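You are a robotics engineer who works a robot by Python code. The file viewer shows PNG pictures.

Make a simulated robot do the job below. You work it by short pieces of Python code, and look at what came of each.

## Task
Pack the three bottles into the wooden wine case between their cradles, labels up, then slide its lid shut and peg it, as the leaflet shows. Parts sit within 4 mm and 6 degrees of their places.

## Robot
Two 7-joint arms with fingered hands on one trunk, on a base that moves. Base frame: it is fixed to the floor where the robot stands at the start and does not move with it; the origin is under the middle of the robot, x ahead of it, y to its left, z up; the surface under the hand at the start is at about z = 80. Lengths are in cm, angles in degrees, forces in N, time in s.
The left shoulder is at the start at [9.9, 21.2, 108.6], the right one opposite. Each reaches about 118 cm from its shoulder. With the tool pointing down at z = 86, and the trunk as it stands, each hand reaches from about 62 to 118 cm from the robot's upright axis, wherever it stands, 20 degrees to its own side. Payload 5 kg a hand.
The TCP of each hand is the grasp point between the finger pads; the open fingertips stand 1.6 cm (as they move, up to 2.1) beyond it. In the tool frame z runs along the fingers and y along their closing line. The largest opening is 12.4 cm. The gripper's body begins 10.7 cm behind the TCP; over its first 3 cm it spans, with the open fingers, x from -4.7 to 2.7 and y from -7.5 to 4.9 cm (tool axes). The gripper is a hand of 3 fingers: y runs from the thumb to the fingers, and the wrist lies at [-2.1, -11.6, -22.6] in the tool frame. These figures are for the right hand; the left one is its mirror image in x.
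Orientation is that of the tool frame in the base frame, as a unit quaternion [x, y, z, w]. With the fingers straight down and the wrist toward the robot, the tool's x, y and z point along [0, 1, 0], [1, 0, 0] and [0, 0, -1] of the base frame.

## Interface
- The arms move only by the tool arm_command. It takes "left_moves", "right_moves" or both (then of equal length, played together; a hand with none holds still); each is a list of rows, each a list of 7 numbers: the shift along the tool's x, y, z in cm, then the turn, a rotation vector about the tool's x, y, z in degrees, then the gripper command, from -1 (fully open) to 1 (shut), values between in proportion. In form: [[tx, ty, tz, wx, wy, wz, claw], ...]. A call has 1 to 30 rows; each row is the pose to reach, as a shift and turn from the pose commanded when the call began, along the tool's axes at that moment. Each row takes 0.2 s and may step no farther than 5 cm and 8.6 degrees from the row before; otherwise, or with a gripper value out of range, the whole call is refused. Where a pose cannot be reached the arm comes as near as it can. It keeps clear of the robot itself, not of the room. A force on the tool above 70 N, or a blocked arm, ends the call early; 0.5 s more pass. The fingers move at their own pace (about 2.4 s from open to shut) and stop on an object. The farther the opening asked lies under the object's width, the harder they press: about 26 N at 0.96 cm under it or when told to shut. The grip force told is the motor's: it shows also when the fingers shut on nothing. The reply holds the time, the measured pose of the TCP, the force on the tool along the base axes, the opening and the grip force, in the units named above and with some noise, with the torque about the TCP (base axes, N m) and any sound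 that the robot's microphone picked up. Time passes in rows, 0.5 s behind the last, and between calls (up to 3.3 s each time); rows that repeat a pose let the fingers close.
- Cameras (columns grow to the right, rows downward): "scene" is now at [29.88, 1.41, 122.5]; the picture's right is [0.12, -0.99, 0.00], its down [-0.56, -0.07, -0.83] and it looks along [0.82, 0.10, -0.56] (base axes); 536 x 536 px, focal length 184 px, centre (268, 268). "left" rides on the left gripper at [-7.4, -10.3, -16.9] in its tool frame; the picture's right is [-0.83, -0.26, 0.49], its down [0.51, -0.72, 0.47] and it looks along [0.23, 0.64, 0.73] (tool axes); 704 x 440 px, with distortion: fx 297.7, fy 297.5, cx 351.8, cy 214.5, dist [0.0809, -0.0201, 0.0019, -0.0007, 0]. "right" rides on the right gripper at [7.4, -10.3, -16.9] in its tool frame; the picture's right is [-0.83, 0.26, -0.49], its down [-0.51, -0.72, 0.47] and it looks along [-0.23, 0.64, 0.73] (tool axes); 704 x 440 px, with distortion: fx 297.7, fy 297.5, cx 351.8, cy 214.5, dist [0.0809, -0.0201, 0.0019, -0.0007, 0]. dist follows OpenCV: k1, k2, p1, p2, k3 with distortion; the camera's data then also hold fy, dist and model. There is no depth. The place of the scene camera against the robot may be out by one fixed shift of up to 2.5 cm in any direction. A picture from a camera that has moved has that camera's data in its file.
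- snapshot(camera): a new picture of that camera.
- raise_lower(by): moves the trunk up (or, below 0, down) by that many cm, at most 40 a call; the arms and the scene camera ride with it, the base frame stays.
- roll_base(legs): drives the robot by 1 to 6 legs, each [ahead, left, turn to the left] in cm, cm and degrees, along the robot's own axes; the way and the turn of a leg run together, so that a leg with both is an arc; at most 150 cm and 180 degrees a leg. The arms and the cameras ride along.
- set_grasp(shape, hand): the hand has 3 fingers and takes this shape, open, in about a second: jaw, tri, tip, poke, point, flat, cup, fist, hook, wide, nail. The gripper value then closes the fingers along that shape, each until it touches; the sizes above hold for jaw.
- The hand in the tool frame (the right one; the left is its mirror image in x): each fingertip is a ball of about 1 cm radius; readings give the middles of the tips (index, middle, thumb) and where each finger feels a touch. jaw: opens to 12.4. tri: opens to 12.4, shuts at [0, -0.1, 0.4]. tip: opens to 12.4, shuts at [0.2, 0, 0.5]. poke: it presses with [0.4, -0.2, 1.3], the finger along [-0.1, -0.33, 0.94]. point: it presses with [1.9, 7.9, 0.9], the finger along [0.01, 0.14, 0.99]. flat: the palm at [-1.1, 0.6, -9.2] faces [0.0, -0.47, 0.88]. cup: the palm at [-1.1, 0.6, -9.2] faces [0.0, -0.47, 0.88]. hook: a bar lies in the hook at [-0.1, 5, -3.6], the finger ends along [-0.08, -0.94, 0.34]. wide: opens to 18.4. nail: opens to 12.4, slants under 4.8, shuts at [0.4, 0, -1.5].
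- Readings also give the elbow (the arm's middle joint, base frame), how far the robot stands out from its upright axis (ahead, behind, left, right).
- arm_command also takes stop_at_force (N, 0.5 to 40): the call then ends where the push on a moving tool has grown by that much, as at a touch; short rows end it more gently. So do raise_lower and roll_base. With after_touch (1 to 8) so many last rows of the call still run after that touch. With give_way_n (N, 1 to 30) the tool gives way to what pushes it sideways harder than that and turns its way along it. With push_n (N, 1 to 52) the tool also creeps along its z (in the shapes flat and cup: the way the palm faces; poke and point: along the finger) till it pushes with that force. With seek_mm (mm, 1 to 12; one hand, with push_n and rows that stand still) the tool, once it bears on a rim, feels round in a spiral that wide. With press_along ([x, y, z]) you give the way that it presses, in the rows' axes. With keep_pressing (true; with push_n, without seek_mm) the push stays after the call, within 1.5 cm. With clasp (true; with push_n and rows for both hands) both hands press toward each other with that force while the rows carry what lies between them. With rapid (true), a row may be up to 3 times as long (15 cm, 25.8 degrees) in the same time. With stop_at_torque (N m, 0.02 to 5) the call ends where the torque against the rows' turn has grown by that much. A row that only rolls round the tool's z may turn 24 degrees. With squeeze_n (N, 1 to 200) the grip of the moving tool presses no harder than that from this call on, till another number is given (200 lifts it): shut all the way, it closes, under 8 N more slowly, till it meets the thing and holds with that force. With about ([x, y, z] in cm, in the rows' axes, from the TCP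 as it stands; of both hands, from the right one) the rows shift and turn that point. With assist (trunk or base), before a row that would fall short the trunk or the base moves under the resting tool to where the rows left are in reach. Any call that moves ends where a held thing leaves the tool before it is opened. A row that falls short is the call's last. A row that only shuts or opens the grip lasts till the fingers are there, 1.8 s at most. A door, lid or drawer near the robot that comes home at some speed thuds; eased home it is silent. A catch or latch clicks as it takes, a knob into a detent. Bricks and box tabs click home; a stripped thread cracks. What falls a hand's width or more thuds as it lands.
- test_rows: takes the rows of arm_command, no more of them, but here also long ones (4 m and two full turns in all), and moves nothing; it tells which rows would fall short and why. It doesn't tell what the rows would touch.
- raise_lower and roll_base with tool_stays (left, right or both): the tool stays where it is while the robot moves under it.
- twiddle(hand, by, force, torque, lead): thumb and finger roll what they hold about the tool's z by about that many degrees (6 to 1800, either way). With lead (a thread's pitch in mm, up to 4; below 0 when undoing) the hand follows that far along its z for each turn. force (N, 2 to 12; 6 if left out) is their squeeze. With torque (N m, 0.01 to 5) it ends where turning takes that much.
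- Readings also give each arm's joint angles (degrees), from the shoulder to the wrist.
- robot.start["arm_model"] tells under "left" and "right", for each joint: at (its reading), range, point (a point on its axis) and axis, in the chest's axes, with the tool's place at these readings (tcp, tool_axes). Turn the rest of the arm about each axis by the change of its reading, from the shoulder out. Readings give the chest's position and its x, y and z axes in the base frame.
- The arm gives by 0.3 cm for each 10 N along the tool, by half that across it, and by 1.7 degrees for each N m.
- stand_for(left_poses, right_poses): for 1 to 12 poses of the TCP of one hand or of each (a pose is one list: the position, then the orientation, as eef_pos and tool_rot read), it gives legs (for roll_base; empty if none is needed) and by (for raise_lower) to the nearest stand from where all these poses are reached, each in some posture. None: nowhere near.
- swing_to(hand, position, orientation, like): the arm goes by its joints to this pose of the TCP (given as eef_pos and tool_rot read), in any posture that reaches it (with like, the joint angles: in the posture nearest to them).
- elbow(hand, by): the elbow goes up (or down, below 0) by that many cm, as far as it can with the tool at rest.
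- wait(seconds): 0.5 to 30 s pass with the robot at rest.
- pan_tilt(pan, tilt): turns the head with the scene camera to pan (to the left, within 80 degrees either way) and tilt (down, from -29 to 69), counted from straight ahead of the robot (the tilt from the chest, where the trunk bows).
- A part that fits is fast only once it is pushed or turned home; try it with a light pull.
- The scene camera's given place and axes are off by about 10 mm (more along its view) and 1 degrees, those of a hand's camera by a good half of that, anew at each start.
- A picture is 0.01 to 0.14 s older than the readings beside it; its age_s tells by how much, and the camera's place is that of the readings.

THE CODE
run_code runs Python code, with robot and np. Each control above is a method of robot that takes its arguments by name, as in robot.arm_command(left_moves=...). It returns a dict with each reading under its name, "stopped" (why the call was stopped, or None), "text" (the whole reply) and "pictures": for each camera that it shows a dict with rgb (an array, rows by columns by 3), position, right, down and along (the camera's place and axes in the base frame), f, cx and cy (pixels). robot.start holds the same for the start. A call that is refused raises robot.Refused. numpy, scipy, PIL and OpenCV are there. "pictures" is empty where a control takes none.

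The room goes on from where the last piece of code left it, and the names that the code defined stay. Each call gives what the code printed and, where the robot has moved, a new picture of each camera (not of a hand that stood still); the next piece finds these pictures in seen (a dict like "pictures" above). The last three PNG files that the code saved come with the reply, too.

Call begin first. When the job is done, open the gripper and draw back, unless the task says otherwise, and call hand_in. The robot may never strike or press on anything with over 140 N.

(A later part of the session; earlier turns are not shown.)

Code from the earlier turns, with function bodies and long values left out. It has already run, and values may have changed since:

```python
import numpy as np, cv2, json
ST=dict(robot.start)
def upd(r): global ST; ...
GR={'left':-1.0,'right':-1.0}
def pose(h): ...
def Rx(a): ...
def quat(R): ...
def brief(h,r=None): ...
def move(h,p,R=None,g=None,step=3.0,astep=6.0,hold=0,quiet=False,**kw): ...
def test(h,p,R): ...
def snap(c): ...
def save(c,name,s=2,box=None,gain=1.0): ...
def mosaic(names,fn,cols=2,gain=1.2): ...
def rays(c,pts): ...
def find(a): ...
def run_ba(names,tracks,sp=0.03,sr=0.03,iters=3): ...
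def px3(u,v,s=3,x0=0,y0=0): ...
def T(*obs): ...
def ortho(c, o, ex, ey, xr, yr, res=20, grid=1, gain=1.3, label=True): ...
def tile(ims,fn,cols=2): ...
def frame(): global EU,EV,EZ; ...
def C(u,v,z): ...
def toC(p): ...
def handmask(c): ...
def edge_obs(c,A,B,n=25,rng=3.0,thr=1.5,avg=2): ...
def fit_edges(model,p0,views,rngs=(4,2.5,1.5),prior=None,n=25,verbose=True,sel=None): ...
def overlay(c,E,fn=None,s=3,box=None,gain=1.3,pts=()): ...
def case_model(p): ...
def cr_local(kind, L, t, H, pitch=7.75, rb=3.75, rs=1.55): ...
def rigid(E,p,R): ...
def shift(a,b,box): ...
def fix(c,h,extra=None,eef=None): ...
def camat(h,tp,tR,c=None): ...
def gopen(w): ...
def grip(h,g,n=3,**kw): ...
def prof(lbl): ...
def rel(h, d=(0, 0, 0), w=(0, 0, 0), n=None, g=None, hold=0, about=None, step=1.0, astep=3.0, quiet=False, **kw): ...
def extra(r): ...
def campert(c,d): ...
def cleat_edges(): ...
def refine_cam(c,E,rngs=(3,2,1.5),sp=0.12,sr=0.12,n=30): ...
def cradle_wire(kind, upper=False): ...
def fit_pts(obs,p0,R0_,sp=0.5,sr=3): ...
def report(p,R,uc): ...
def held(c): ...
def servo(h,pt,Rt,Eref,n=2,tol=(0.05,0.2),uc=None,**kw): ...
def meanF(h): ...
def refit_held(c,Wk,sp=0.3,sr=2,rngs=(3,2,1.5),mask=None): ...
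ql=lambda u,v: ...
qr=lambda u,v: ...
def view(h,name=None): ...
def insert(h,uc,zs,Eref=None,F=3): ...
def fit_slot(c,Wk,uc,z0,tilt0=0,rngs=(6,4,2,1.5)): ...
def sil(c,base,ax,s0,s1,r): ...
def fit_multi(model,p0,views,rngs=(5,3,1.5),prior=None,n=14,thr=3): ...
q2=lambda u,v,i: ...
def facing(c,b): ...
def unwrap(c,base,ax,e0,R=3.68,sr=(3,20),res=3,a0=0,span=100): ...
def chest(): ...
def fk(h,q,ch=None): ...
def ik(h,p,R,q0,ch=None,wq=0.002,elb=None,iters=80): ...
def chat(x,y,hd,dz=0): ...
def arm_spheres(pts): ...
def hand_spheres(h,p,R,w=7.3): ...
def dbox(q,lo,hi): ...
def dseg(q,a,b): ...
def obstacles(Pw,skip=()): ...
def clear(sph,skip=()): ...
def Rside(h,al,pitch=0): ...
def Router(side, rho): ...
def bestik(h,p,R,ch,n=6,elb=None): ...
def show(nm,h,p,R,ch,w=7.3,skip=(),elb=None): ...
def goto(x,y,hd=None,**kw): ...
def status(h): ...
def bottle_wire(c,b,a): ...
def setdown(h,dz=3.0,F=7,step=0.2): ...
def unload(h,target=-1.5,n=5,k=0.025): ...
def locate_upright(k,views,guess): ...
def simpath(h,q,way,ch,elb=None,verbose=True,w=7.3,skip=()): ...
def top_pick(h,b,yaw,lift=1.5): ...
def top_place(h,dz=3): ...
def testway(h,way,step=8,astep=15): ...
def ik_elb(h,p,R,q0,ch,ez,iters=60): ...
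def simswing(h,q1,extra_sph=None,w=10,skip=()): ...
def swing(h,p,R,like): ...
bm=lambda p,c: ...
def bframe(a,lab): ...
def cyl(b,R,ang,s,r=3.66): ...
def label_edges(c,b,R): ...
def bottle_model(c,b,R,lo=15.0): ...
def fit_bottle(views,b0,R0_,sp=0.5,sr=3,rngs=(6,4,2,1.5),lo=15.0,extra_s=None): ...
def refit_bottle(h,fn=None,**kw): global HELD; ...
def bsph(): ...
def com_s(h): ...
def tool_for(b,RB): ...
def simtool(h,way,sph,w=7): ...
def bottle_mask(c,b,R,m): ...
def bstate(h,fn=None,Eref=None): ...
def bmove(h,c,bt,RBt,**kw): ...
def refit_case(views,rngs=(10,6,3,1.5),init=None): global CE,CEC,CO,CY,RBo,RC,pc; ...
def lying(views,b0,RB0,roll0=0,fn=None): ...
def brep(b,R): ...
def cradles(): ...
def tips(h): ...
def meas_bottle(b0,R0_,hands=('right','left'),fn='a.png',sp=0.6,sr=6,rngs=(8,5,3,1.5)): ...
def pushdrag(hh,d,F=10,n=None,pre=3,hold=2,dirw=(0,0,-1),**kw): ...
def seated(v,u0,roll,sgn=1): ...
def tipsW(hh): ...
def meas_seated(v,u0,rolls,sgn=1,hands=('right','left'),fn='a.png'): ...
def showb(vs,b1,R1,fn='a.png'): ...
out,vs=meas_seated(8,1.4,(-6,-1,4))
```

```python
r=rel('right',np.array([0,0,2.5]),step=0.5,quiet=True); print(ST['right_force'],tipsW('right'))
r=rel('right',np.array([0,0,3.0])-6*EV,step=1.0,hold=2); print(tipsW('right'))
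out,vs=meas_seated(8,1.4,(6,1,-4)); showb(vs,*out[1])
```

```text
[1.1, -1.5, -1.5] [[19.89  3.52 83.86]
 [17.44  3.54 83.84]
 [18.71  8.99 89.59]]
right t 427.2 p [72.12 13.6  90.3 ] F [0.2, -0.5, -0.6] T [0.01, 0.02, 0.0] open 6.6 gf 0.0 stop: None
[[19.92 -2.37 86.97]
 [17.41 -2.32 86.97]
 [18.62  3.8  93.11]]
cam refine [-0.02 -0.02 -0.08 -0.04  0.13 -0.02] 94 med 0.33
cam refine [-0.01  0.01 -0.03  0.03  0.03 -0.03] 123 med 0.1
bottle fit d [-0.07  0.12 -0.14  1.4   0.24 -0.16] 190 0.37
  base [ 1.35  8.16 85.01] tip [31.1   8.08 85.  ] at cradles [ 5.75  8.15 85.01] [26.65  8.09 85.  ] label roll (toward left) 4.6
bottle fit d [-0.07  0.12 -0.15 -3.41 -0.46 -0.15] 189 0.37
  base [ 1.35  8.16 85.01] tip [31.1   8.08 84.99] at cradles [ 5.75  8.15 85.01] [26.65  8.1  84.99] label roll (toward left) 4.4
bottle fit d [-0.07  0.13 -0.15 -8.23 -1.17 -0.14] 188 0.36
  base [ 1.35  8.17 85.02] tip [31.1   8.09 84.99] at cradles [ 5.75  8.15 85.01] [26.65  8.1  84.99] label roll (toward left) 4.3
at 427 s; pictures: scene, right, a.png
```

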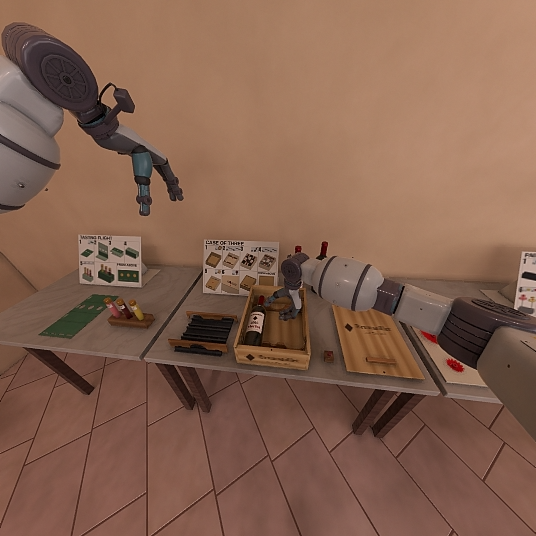

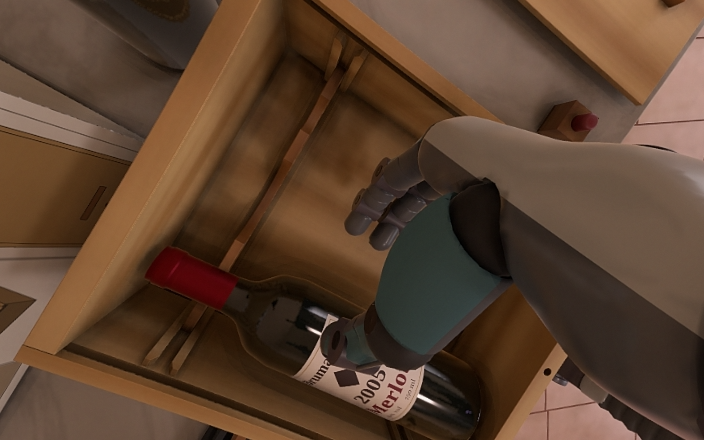

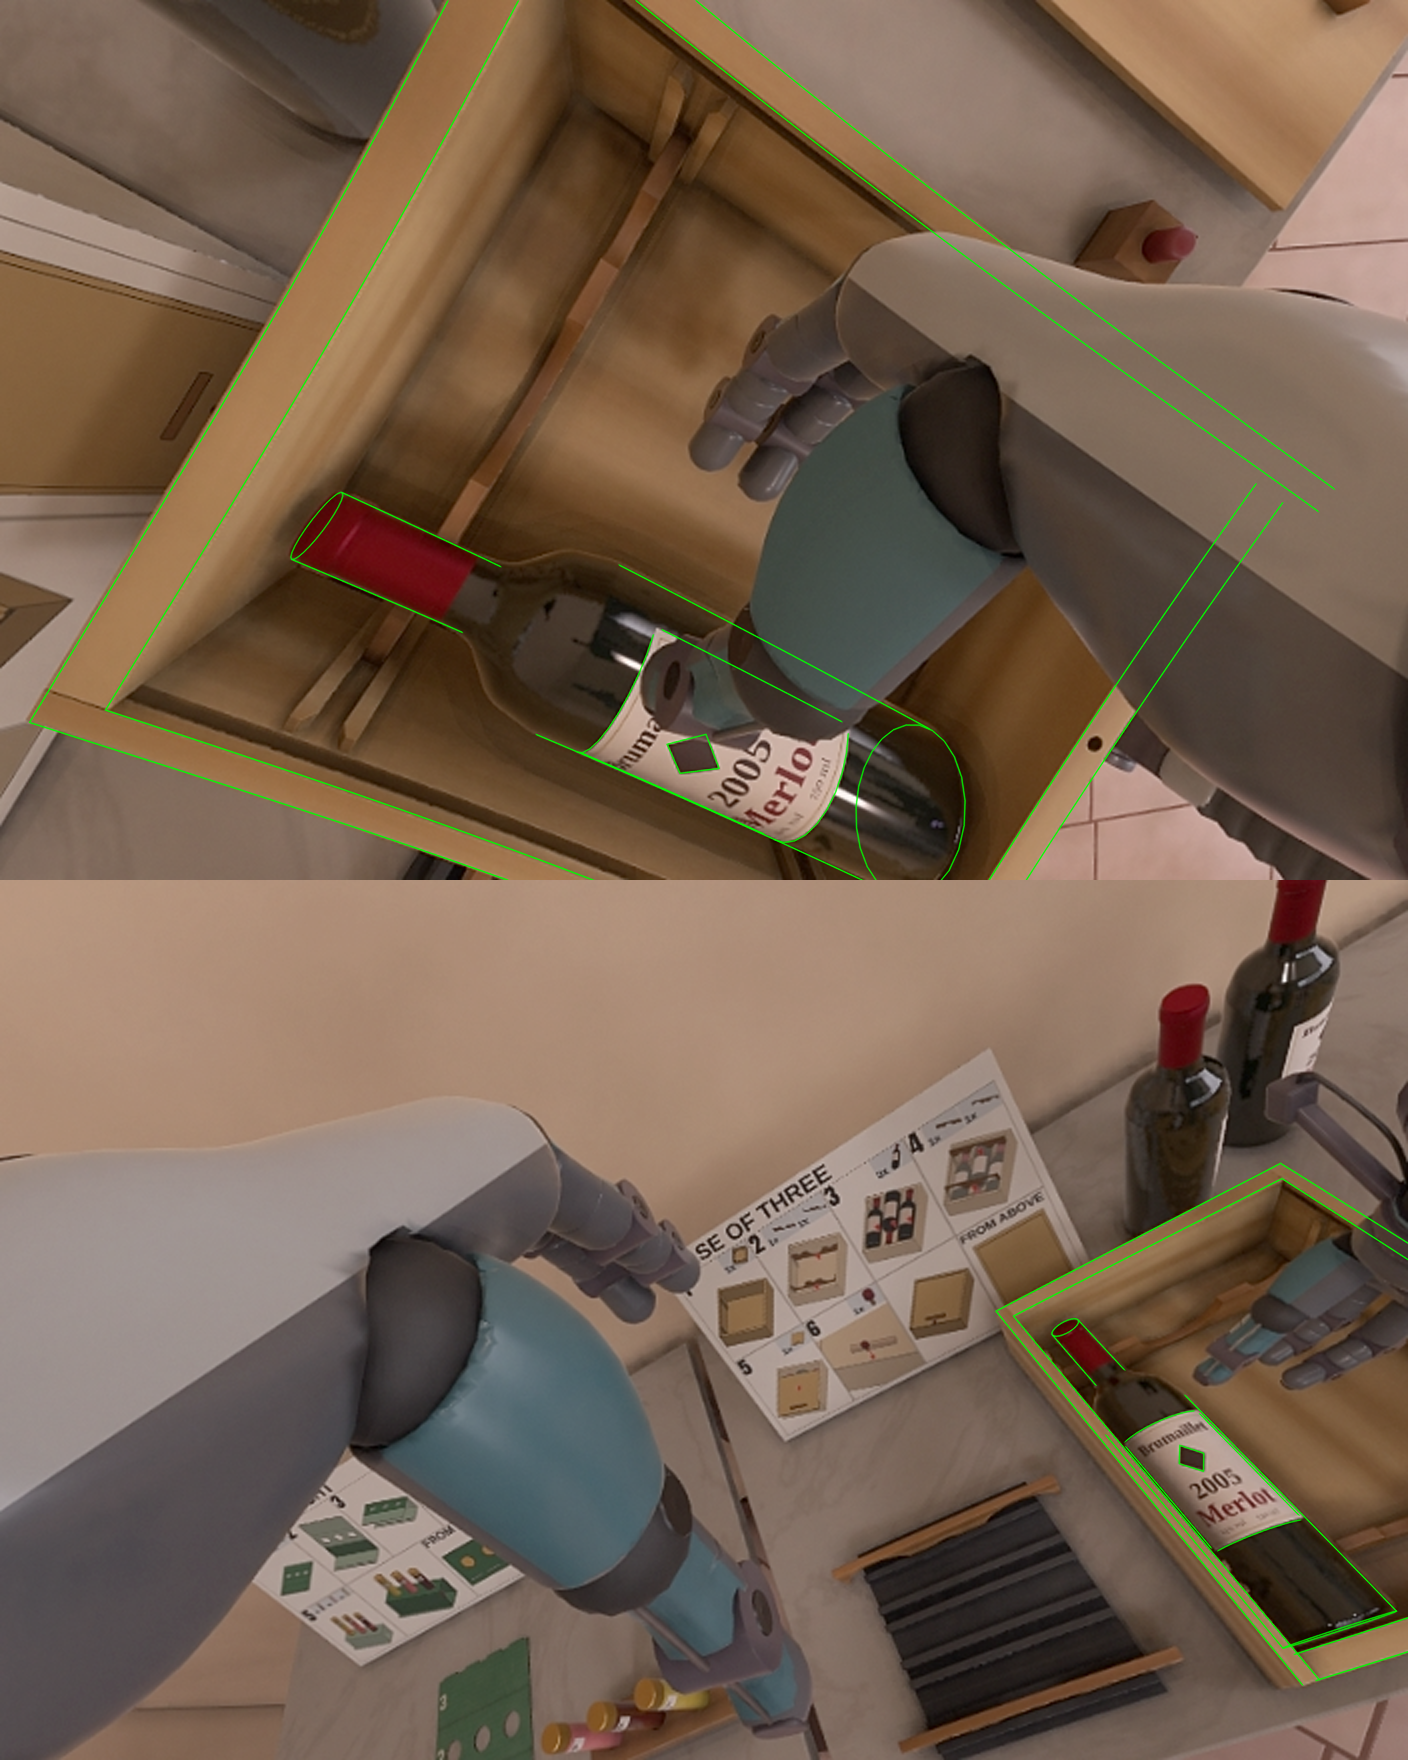

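```python
import io,contextlib
def quiet(f,*a,**k):
    with contextlib.redirect_stdout(io.StringIO()): return f(*a,**k)
def rollof(R1): return np.degrees(np.arctan2(R1[:,0]@EV,R1[:,0]@EZ))
def mroll(v,u0,r0,sgn=1,hands=('right','left')):
    out,vs=quiet(meas_seated,v,u0,(r0+3,r0-3),sgn,hands)
    print('   rolls',[round(rollof(o[1]),1) for o in out],'mid',toC(out[0][0]+12*out[0][1][:,2]),'base u %.2f'%toC(out[0][0])[0]); return np.mean([rollof(o[1]) for o in out]),out,vs
t_=tipsW('right')[2]
r=rel('right',(8.75-t_[1])*EV+[0,0,-2.3],step=1.0,hold=1,quiet=True); print(tipsW('right'))
r=rel('right',[0,0,-2.2],step=0.2,stop_at_force=5,quiet=True); print(tipsW('right'),r['stopped'])
ro=4.4
for i in range(6):
    r=quiet(pushdrag,'right',-(0.4 if i==0 else 0.15)*EV,21,pre=8 if i==0 else 1,keep_pressing=True); print(i,meanF('right'),tipsW('right')[2],toC(pose('right')[0]))
    ro,out,vs=mroll(8.05,1.35,ro)
    if ro<1.5: break
```

```text
[[19.83  2.59 84.66]
 [17.32  2.64 84.66]
 [18.52  8.76 90.8 ]]
[[19.84  2.69 83.19]
 [17.33  2.75 83.18]
 [18.57  8.88 89.48]] stopped in row 11 (right hand): the force on the tool changed by as much as was asked; the commanded pose now lies on the row's line, as far along as the tool got
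0 [-0.66, 4.45, 23.09] [18.62  8.69 89.17] [18.65  5.26 86.15]
   rolls [np.float64(3.6), np.float64(3.3)] mid [13.32  7.9  85.02] base u 1.32
1 [-1.08, 8.17, 21.4] [18.58  8.58 89.37] [18.6   5.27 86.49]
   rolls [np.float64(1.4), np.float64(1.3)] mid [13.34  7.9  85.01] base u 1.34
at 437 s; pictures: scene, right
```

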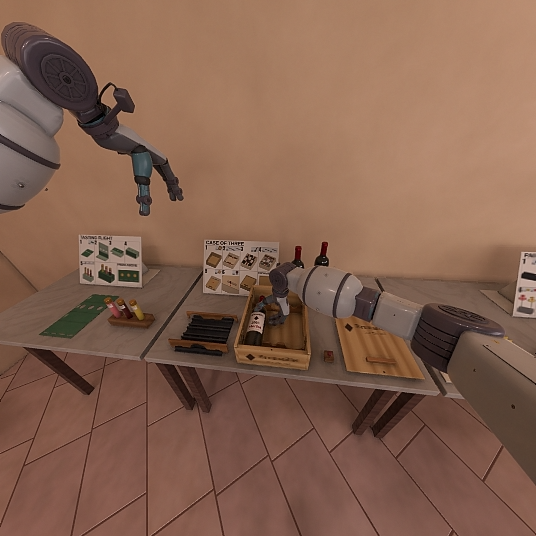

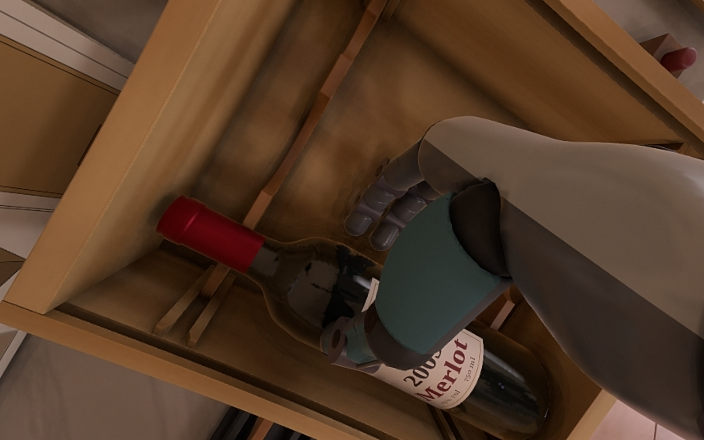

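```python
for i in range(4):
    r=quiet(pushdrag,'right',-0.13*EV,21,pre=1,keep_pressing=True); print(i,meanF('right'),tipsW('right')[2],toC(pose('right')[0]))
    ro,out,vs=mroll(8.0,1.35,ro)
    if ro<-0.7: break
```

```text
0 [-0.88, 7.54, 20.49] [18.49  8.34 89.28] [18.51  5.03 86.4 ]
   rolls [np.float64(0.1), np.float64(-0.1)] mid [13.32  7.87 85.05] base u 1.32
1 [-0.05, 6.98, 19.52] [18.55  8.28 89.39] [18.57  4.82 86.39]
   rolls [np.float64(0.1), np.float64(-0.2)] mid [13.31  7.86 85.03] base u 1.32
2 [-0.69, 7.59, 20.25] [18.62  8.34 89.38] [18.57  4.8  86.37]
   rolls [np.float64(-0.1), np.float64(-0.5)] mid [13.32  7.86 85.03] base u 1.32
3 [-0.75, 8.36, 20.68] [18.76  8.21 89.33] [18.7   4.66 86.31]
   rolls [np.float64(-2.9), np.float64(-3.1)] mid [13.31  7.82 85.03] base u 1.31
at 445 s; pictures: scene, right
```

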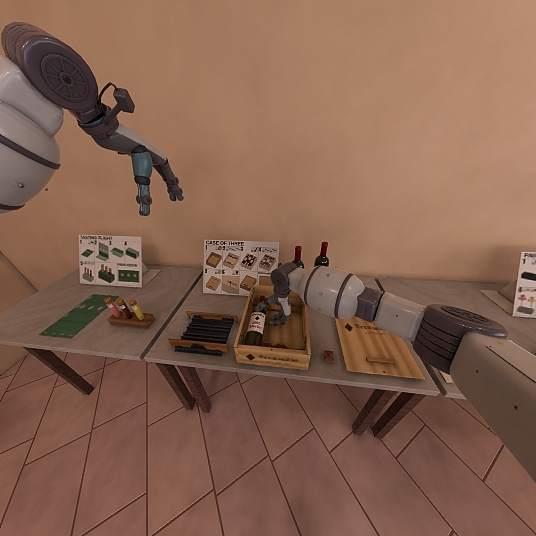

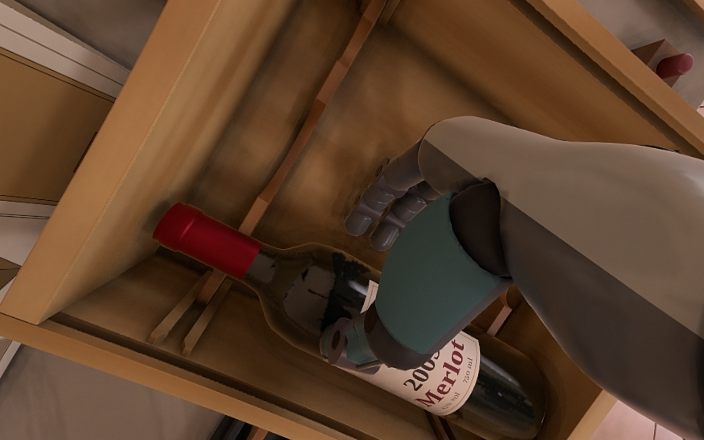

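```python
r=quiet(pushdrag,'right',0.55*EV,18,pre=0,keep_pressing=True); print(meanF('right'),tipsW('right')[2]); ro,out,vs=mroll(8.0,1.35,-2)
r=rel('right',np.array([0,0,2.6]),step=0.6,quiet=True); print(ST['right_force'],tipsW('right'))
r=rel('right',np.array([0,0,3.0])-6*EV,step=1.0,hold=2); print(tipsW('right'))
ro,out,vs=mroll(8.0,1.35,ro); showb(vs,*out[1]); brep(*out[1])
```

```text
[-0.79, 0.51, 18.35] [18.61  8.07 89.31]
   rolls [np.float64(9.6), np.float64(-10.3)] mid [13.4   8.11 85.11] base u 1.40
[0.0, 0.1, 0.8] [[19.94  2.13 85.06]
 [17.43  2.19 85.06]
 [18.68  8.16 91.28]]
right t 453.3 p [72.37 12.18 91.31] F [0.2, 0.1, -0.1] T [0.01, -0.02, 0.01] open 6.57 gf 0.0 stop: None
[[19.96 -3.82 87.98]
 [17.45 -3.76 87.98]
 [18.7   2.21 94.2 ]]
   rolls [np.float64(-7.9), np.float64(-8.0)] mid [13.34  7.93 85.06] base u 1.34
  base [ 1.34  7.97 85.04] tip [31.09  7.87 85.09] at cradles [ 5.74  7.96 85.04] [26.64  7.89 85.08] label roll (toward left) -8.0
at 453 s; pictures: scene, right, a.png
```

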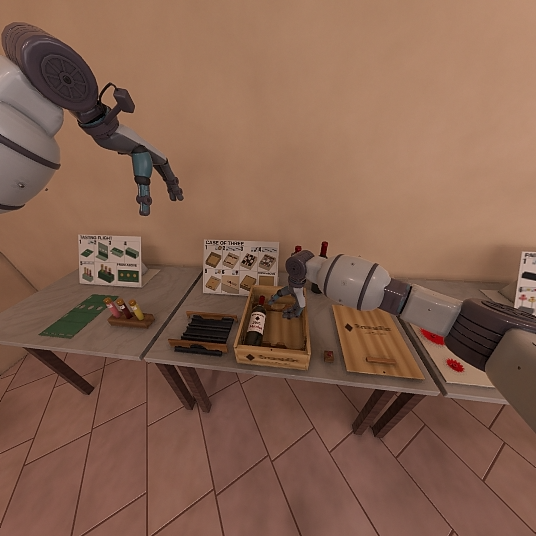

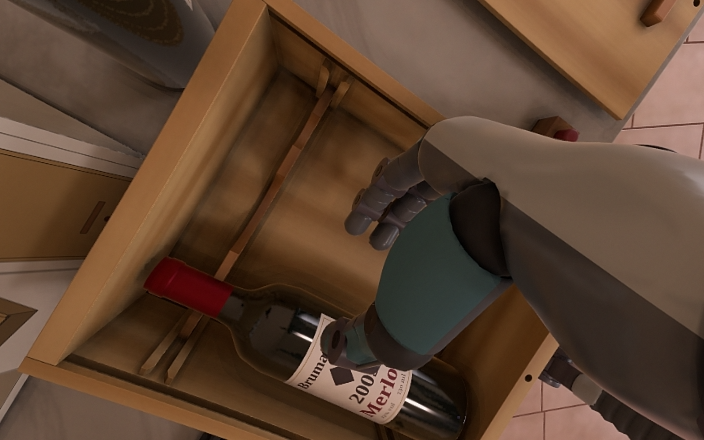

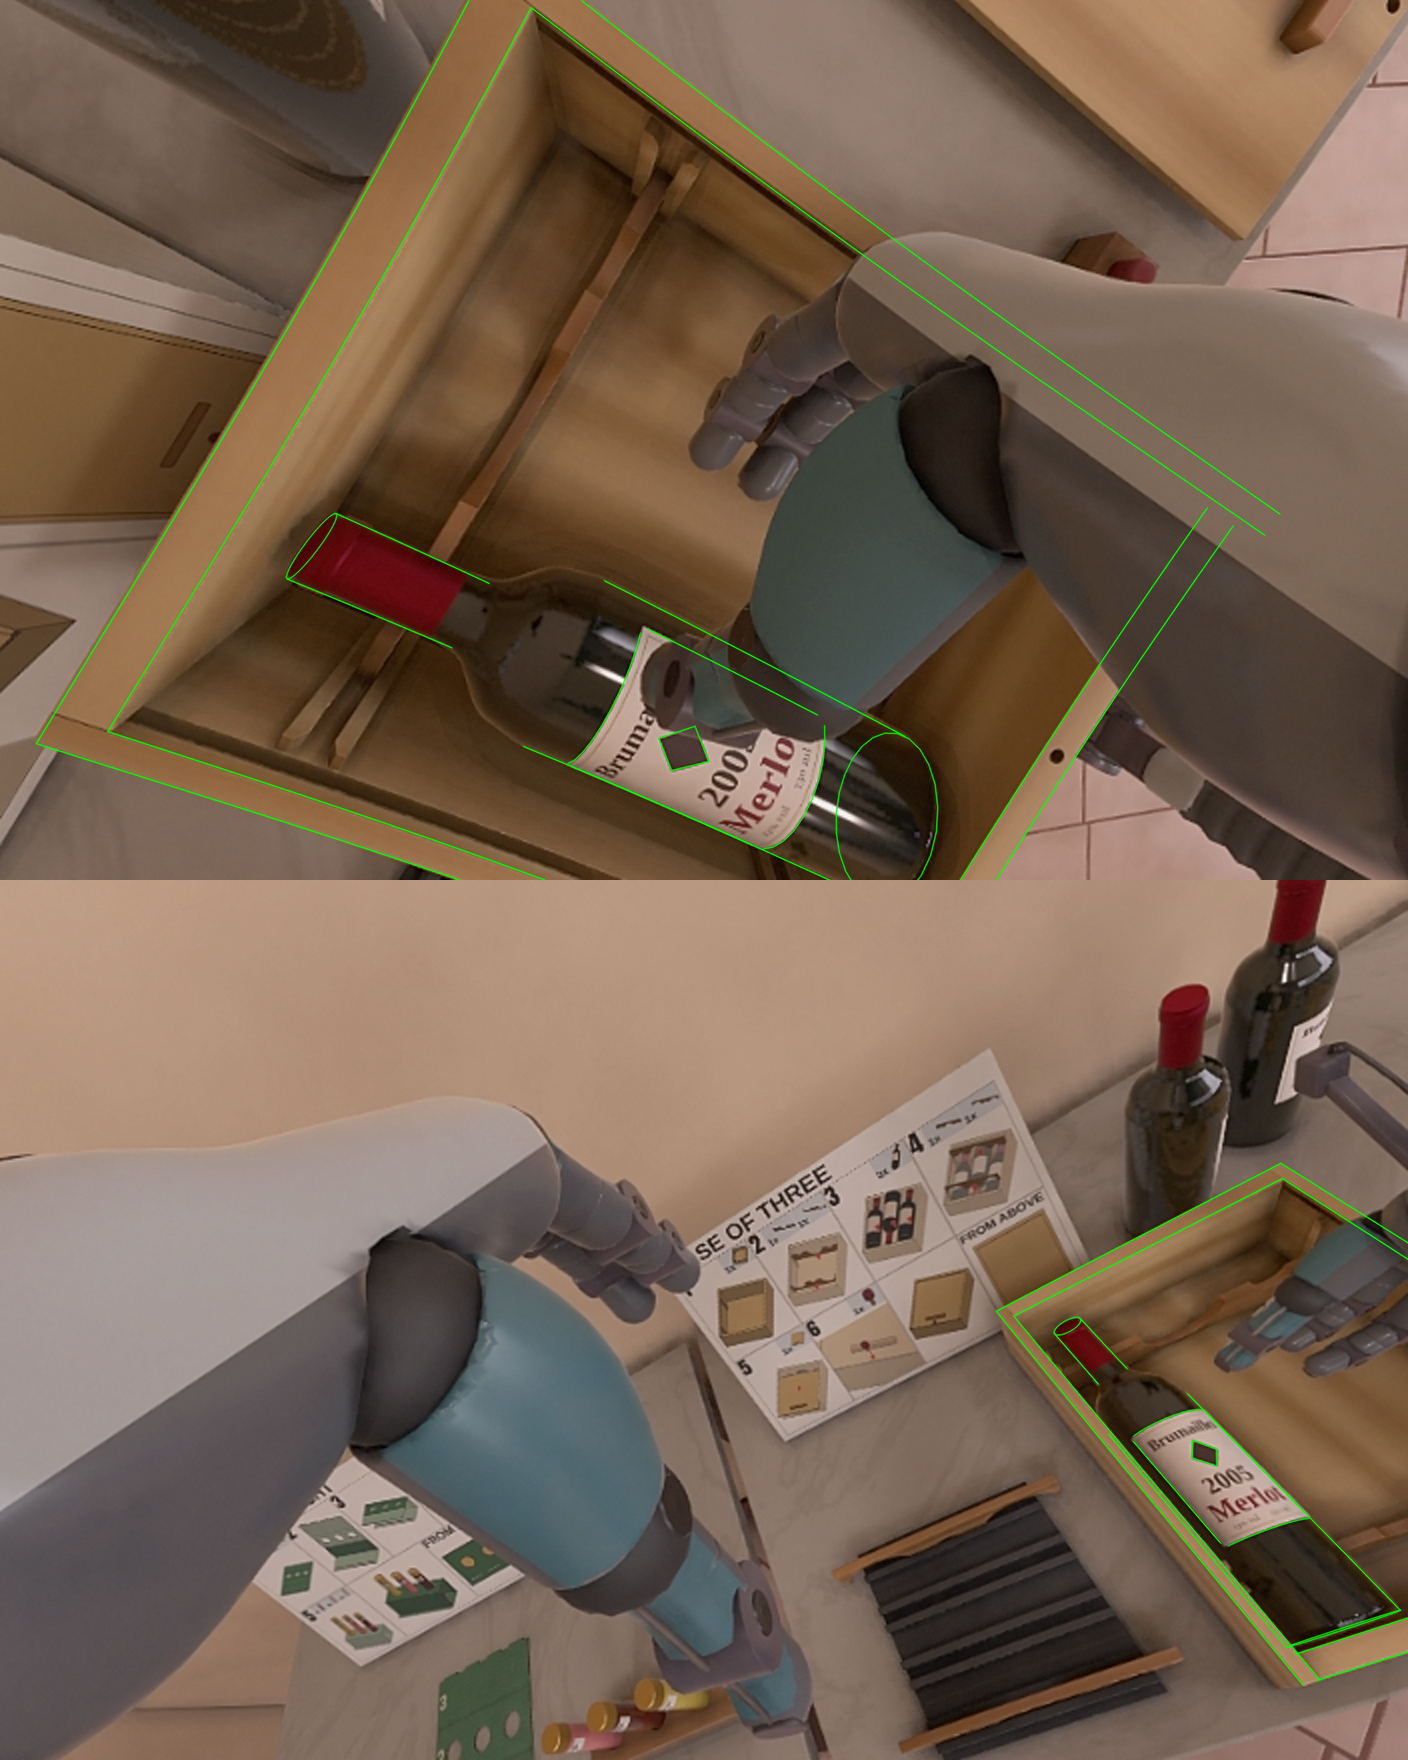

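```python
def rows_world(hh,pts):
    p,Rt=pose(hh); return [[float(a) for a in Rt.T@np.array(d)]+[0,0,0,GR[hh]] for d in pts]
def flick(hh,X,v0,uu=18.6,dz=1.0,du=0.0):
    t_=tipsW(hh)[2]
    rel(hh,(v0-t_[1])*EV+(uu-t_[0])*EU+[0,0,90.4-t_[2]],step=1.2,hold=1,quiet=True)
    r=rel(hh,[0,0,-1.6],step=0.2,stop_at_force=4,quiet=True); print('  touch',tipsW(hh)[2],ST[hh+'_force'])
    n=int(np.ceil(abs(X)/0.14)); D=X*EV+du*EU
    pts=[-EZ*dz*k/3 for k in(1,2,3)]+[-EZ*dz+D*k/n for k in range(1,n+1)]; pts+=[pts[-1]]
    back=min(abs(X),0.6)*np.sign(X)*EV
    pts+=[pts[-1]-back*0.6+EZ*0.5,pts[-1]-back+EZ*1.2,pts[-1]-back+EZ*2.2]
    upd(robot.arm_command(**{hh+'_moves':rows_world(hh,pts)}))
    s=-1 if hh=='right' else 1
    rel(hh,s*3*EV+[0,0,1.0],step=1.5,hold=1,quiet=True)
flick('right',0.9,8.3)
ro,out,vs=mroll(8.0,1.35,-4); ro2,out2,vs2=mroll(8.0,1.35,ro); showb(vs2,*out2[1])
```

```text
touch [18.45  8.22 89.31] [0.8, -0.7, 4.1]
   rolls [np.float64(-9.2), np.float64(-9.5)] mid [13.38  7.98 84.95] base u 1.39
   rolls [np.float64(-9.4), np.float64(-9.6)] mid [13.38  7.99 84.94] base u 1.38
at 462 s; pictures: scene, right, a.png
```

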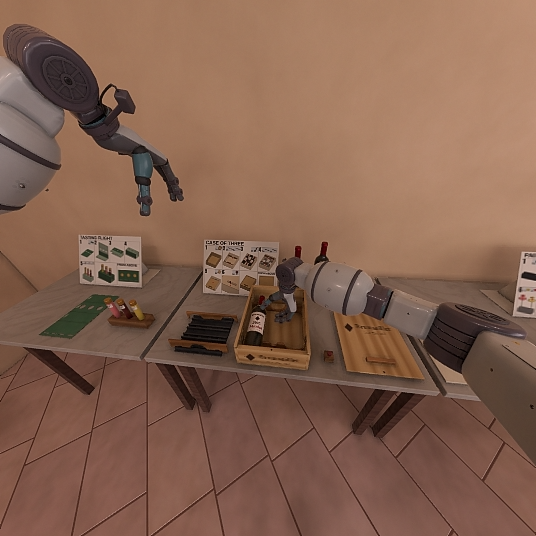

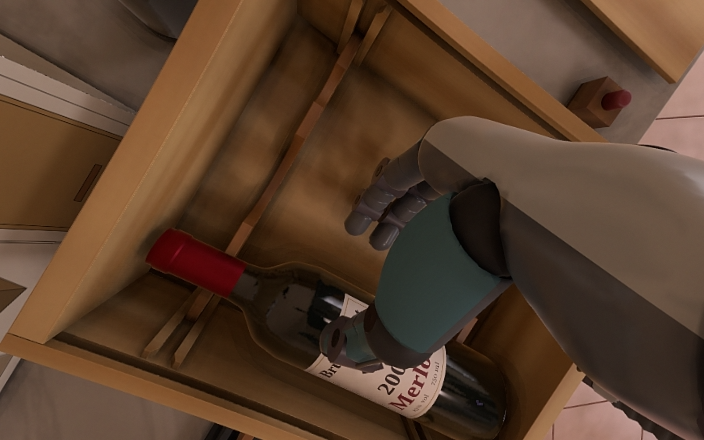

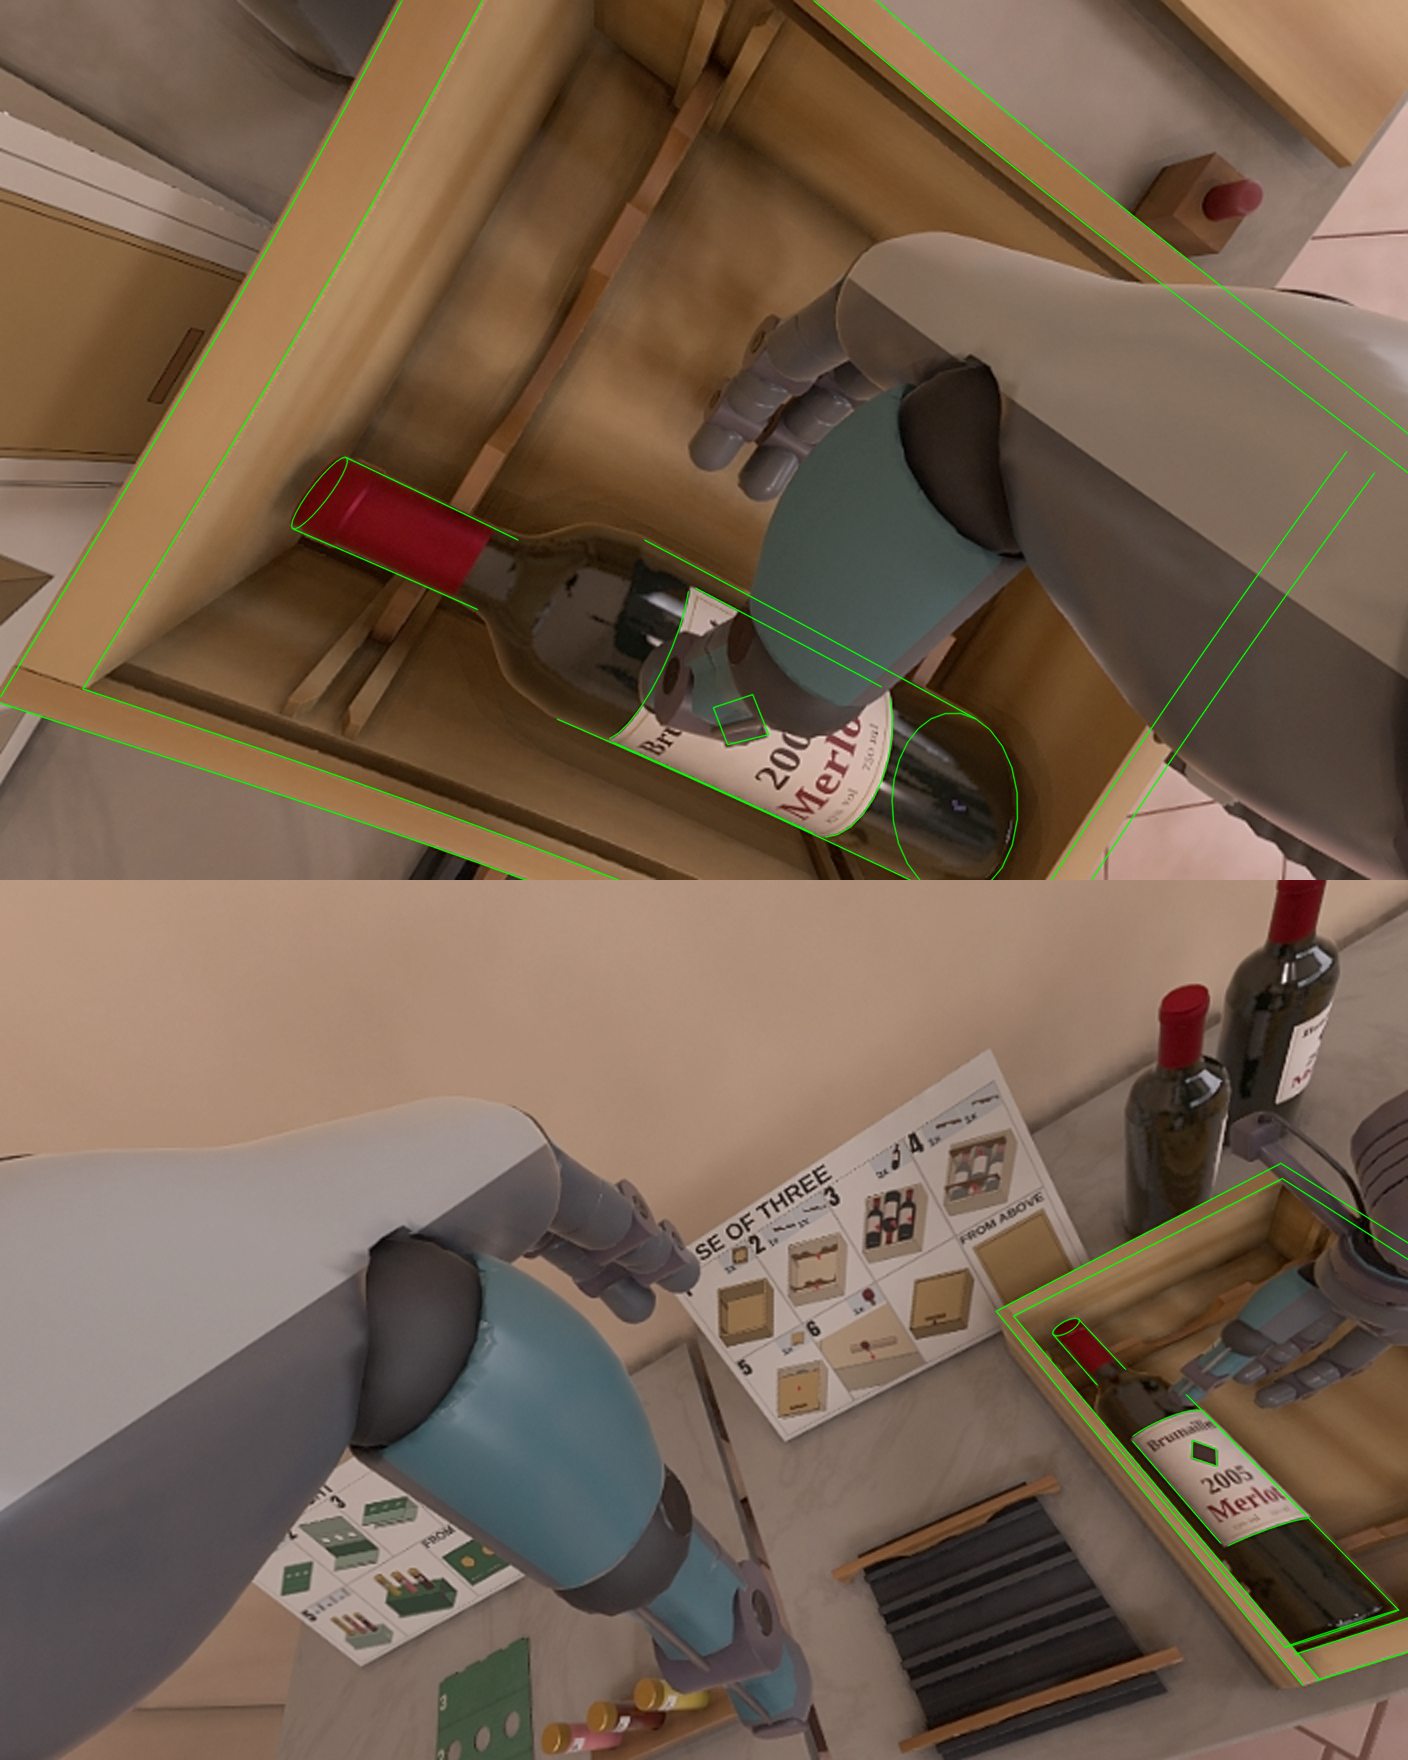

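```python
for X in (1.25,1.5,1.75):
    flick('right',X,8.4,dz=1.15)
    ro,out,vs=mroll(8.0,1.35,-7)
    ro,out,vs=mroll(8.0,1.35,ro+2)
    if ro>-6.5: break
showb(vs,*out[1])
```

```text
touch [18.61  8.48 89.36] [-0.6, 1.2, 2.6]
   rolls [np.float64(5.2), np.float64(-17.0)] mid [13.42  8.21 85.09] base u 1.42
   rolls [np.float64(5.3), np.float64(-16.6)] mid [13.42  8.21 85.1 ] base u 1.42
at 472 s; pictures: scene, right, a.png
```

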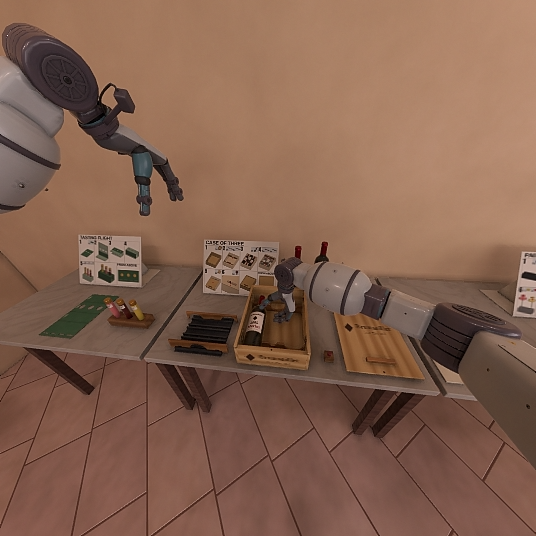

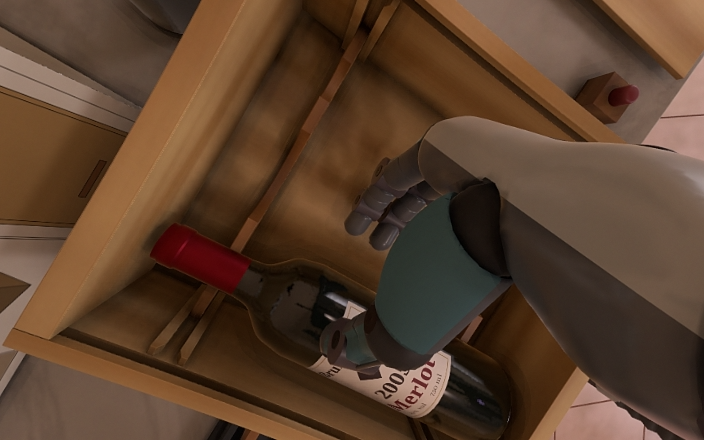

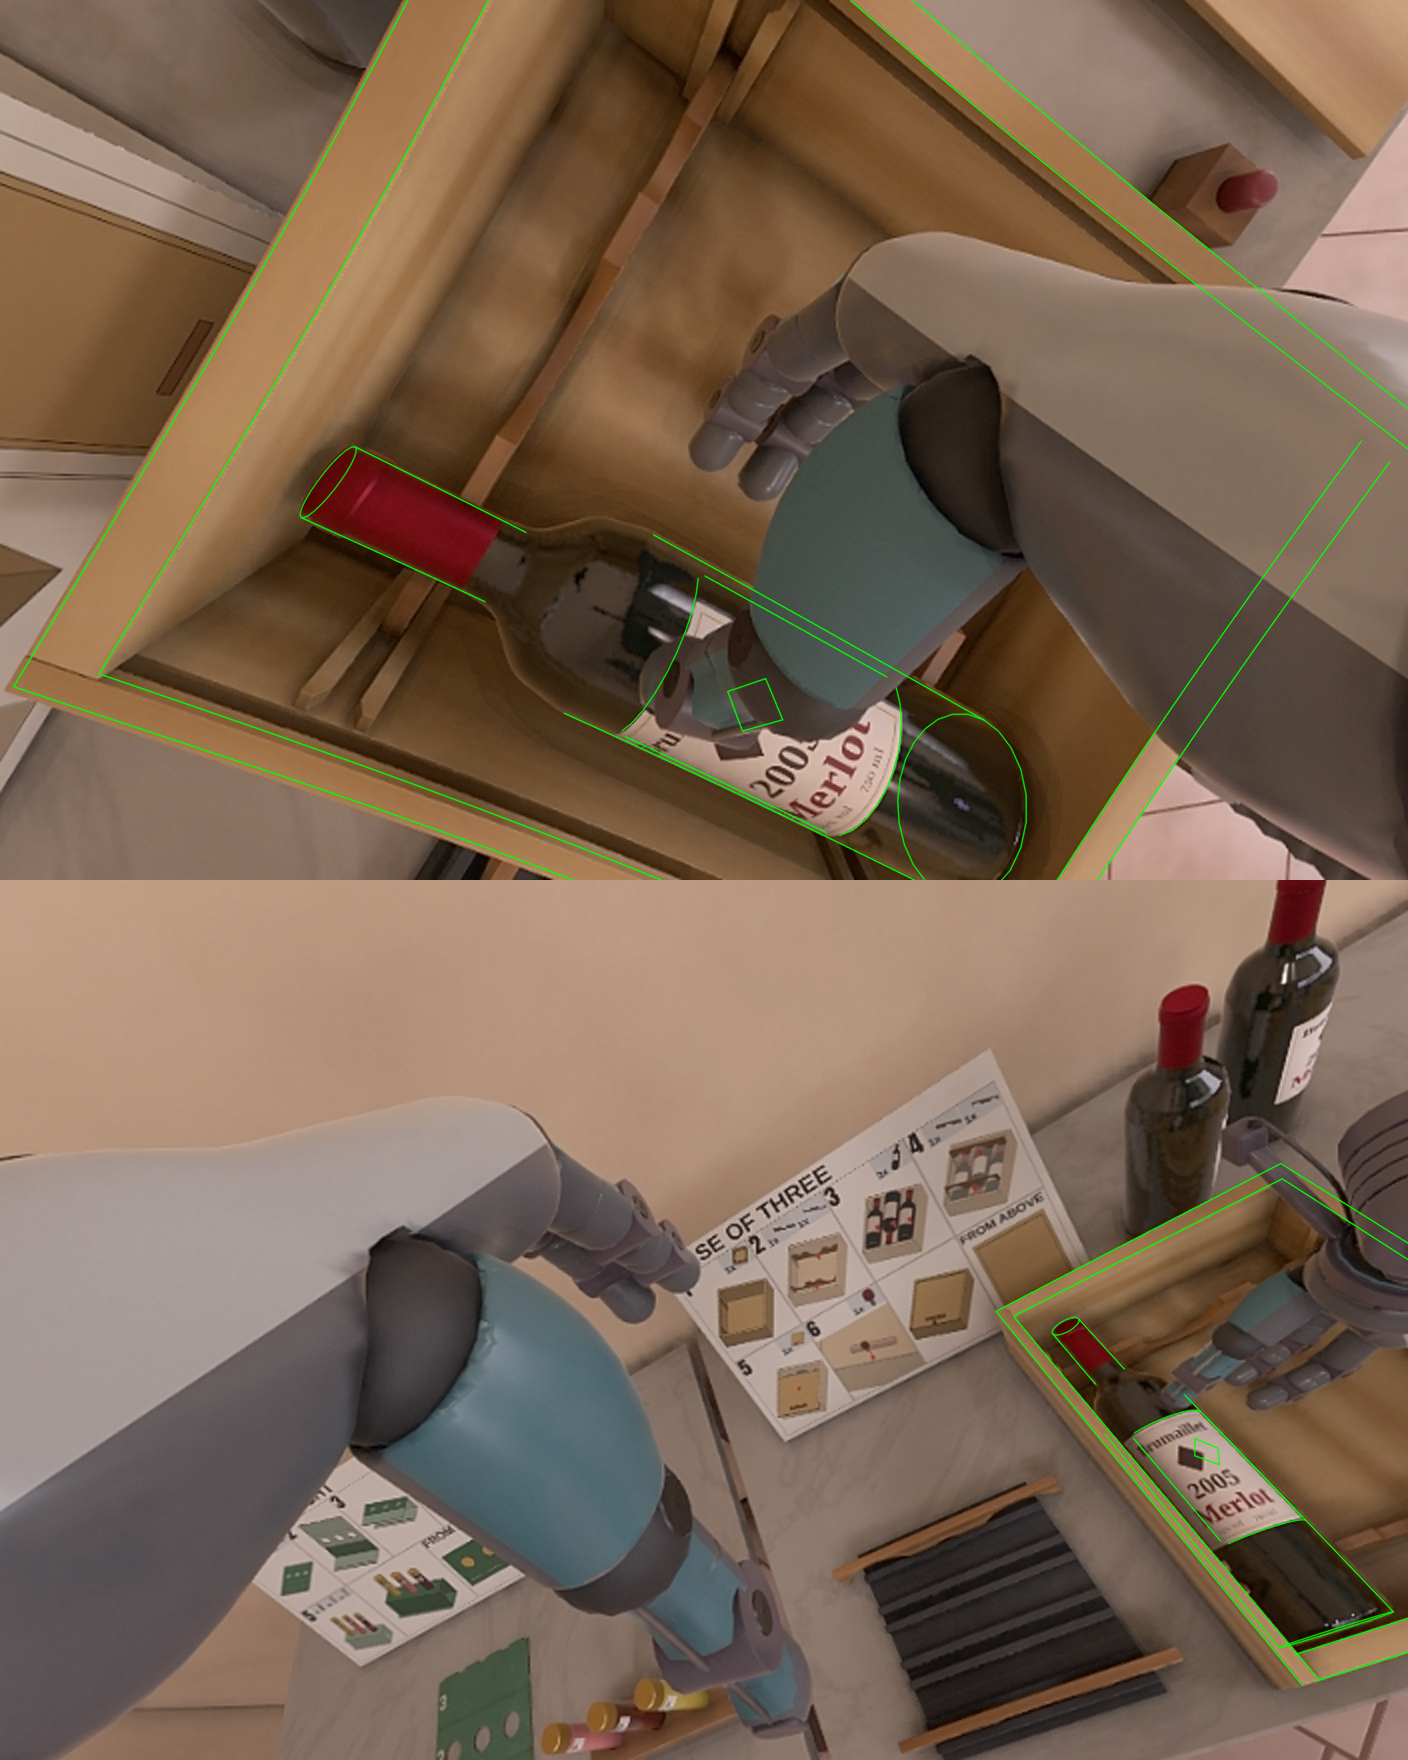

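```python
flick('right',-0.6,8.7,dz=1.0)
ro,out,vs=mroll(8.0,1.35,2); showb(vs,*out[1]); brep(*out[1])
```

```text
touch [18.4   8.79 89.42] [0.6, 0.4, 3.7]
   rolls [np.float64(6.0), np.float64(5.8)] mid [13.4   8.12 84.98] base u 1.40
  base [ 1.4   8.26 85.  ] tip [31.15  7.92 84.96] at cradles [ 5.8   8.21 84.99] [26.7   7.97 84.96] label roll (toward left) 5.8
at 480 s; pictures: scene, right, a.png
```

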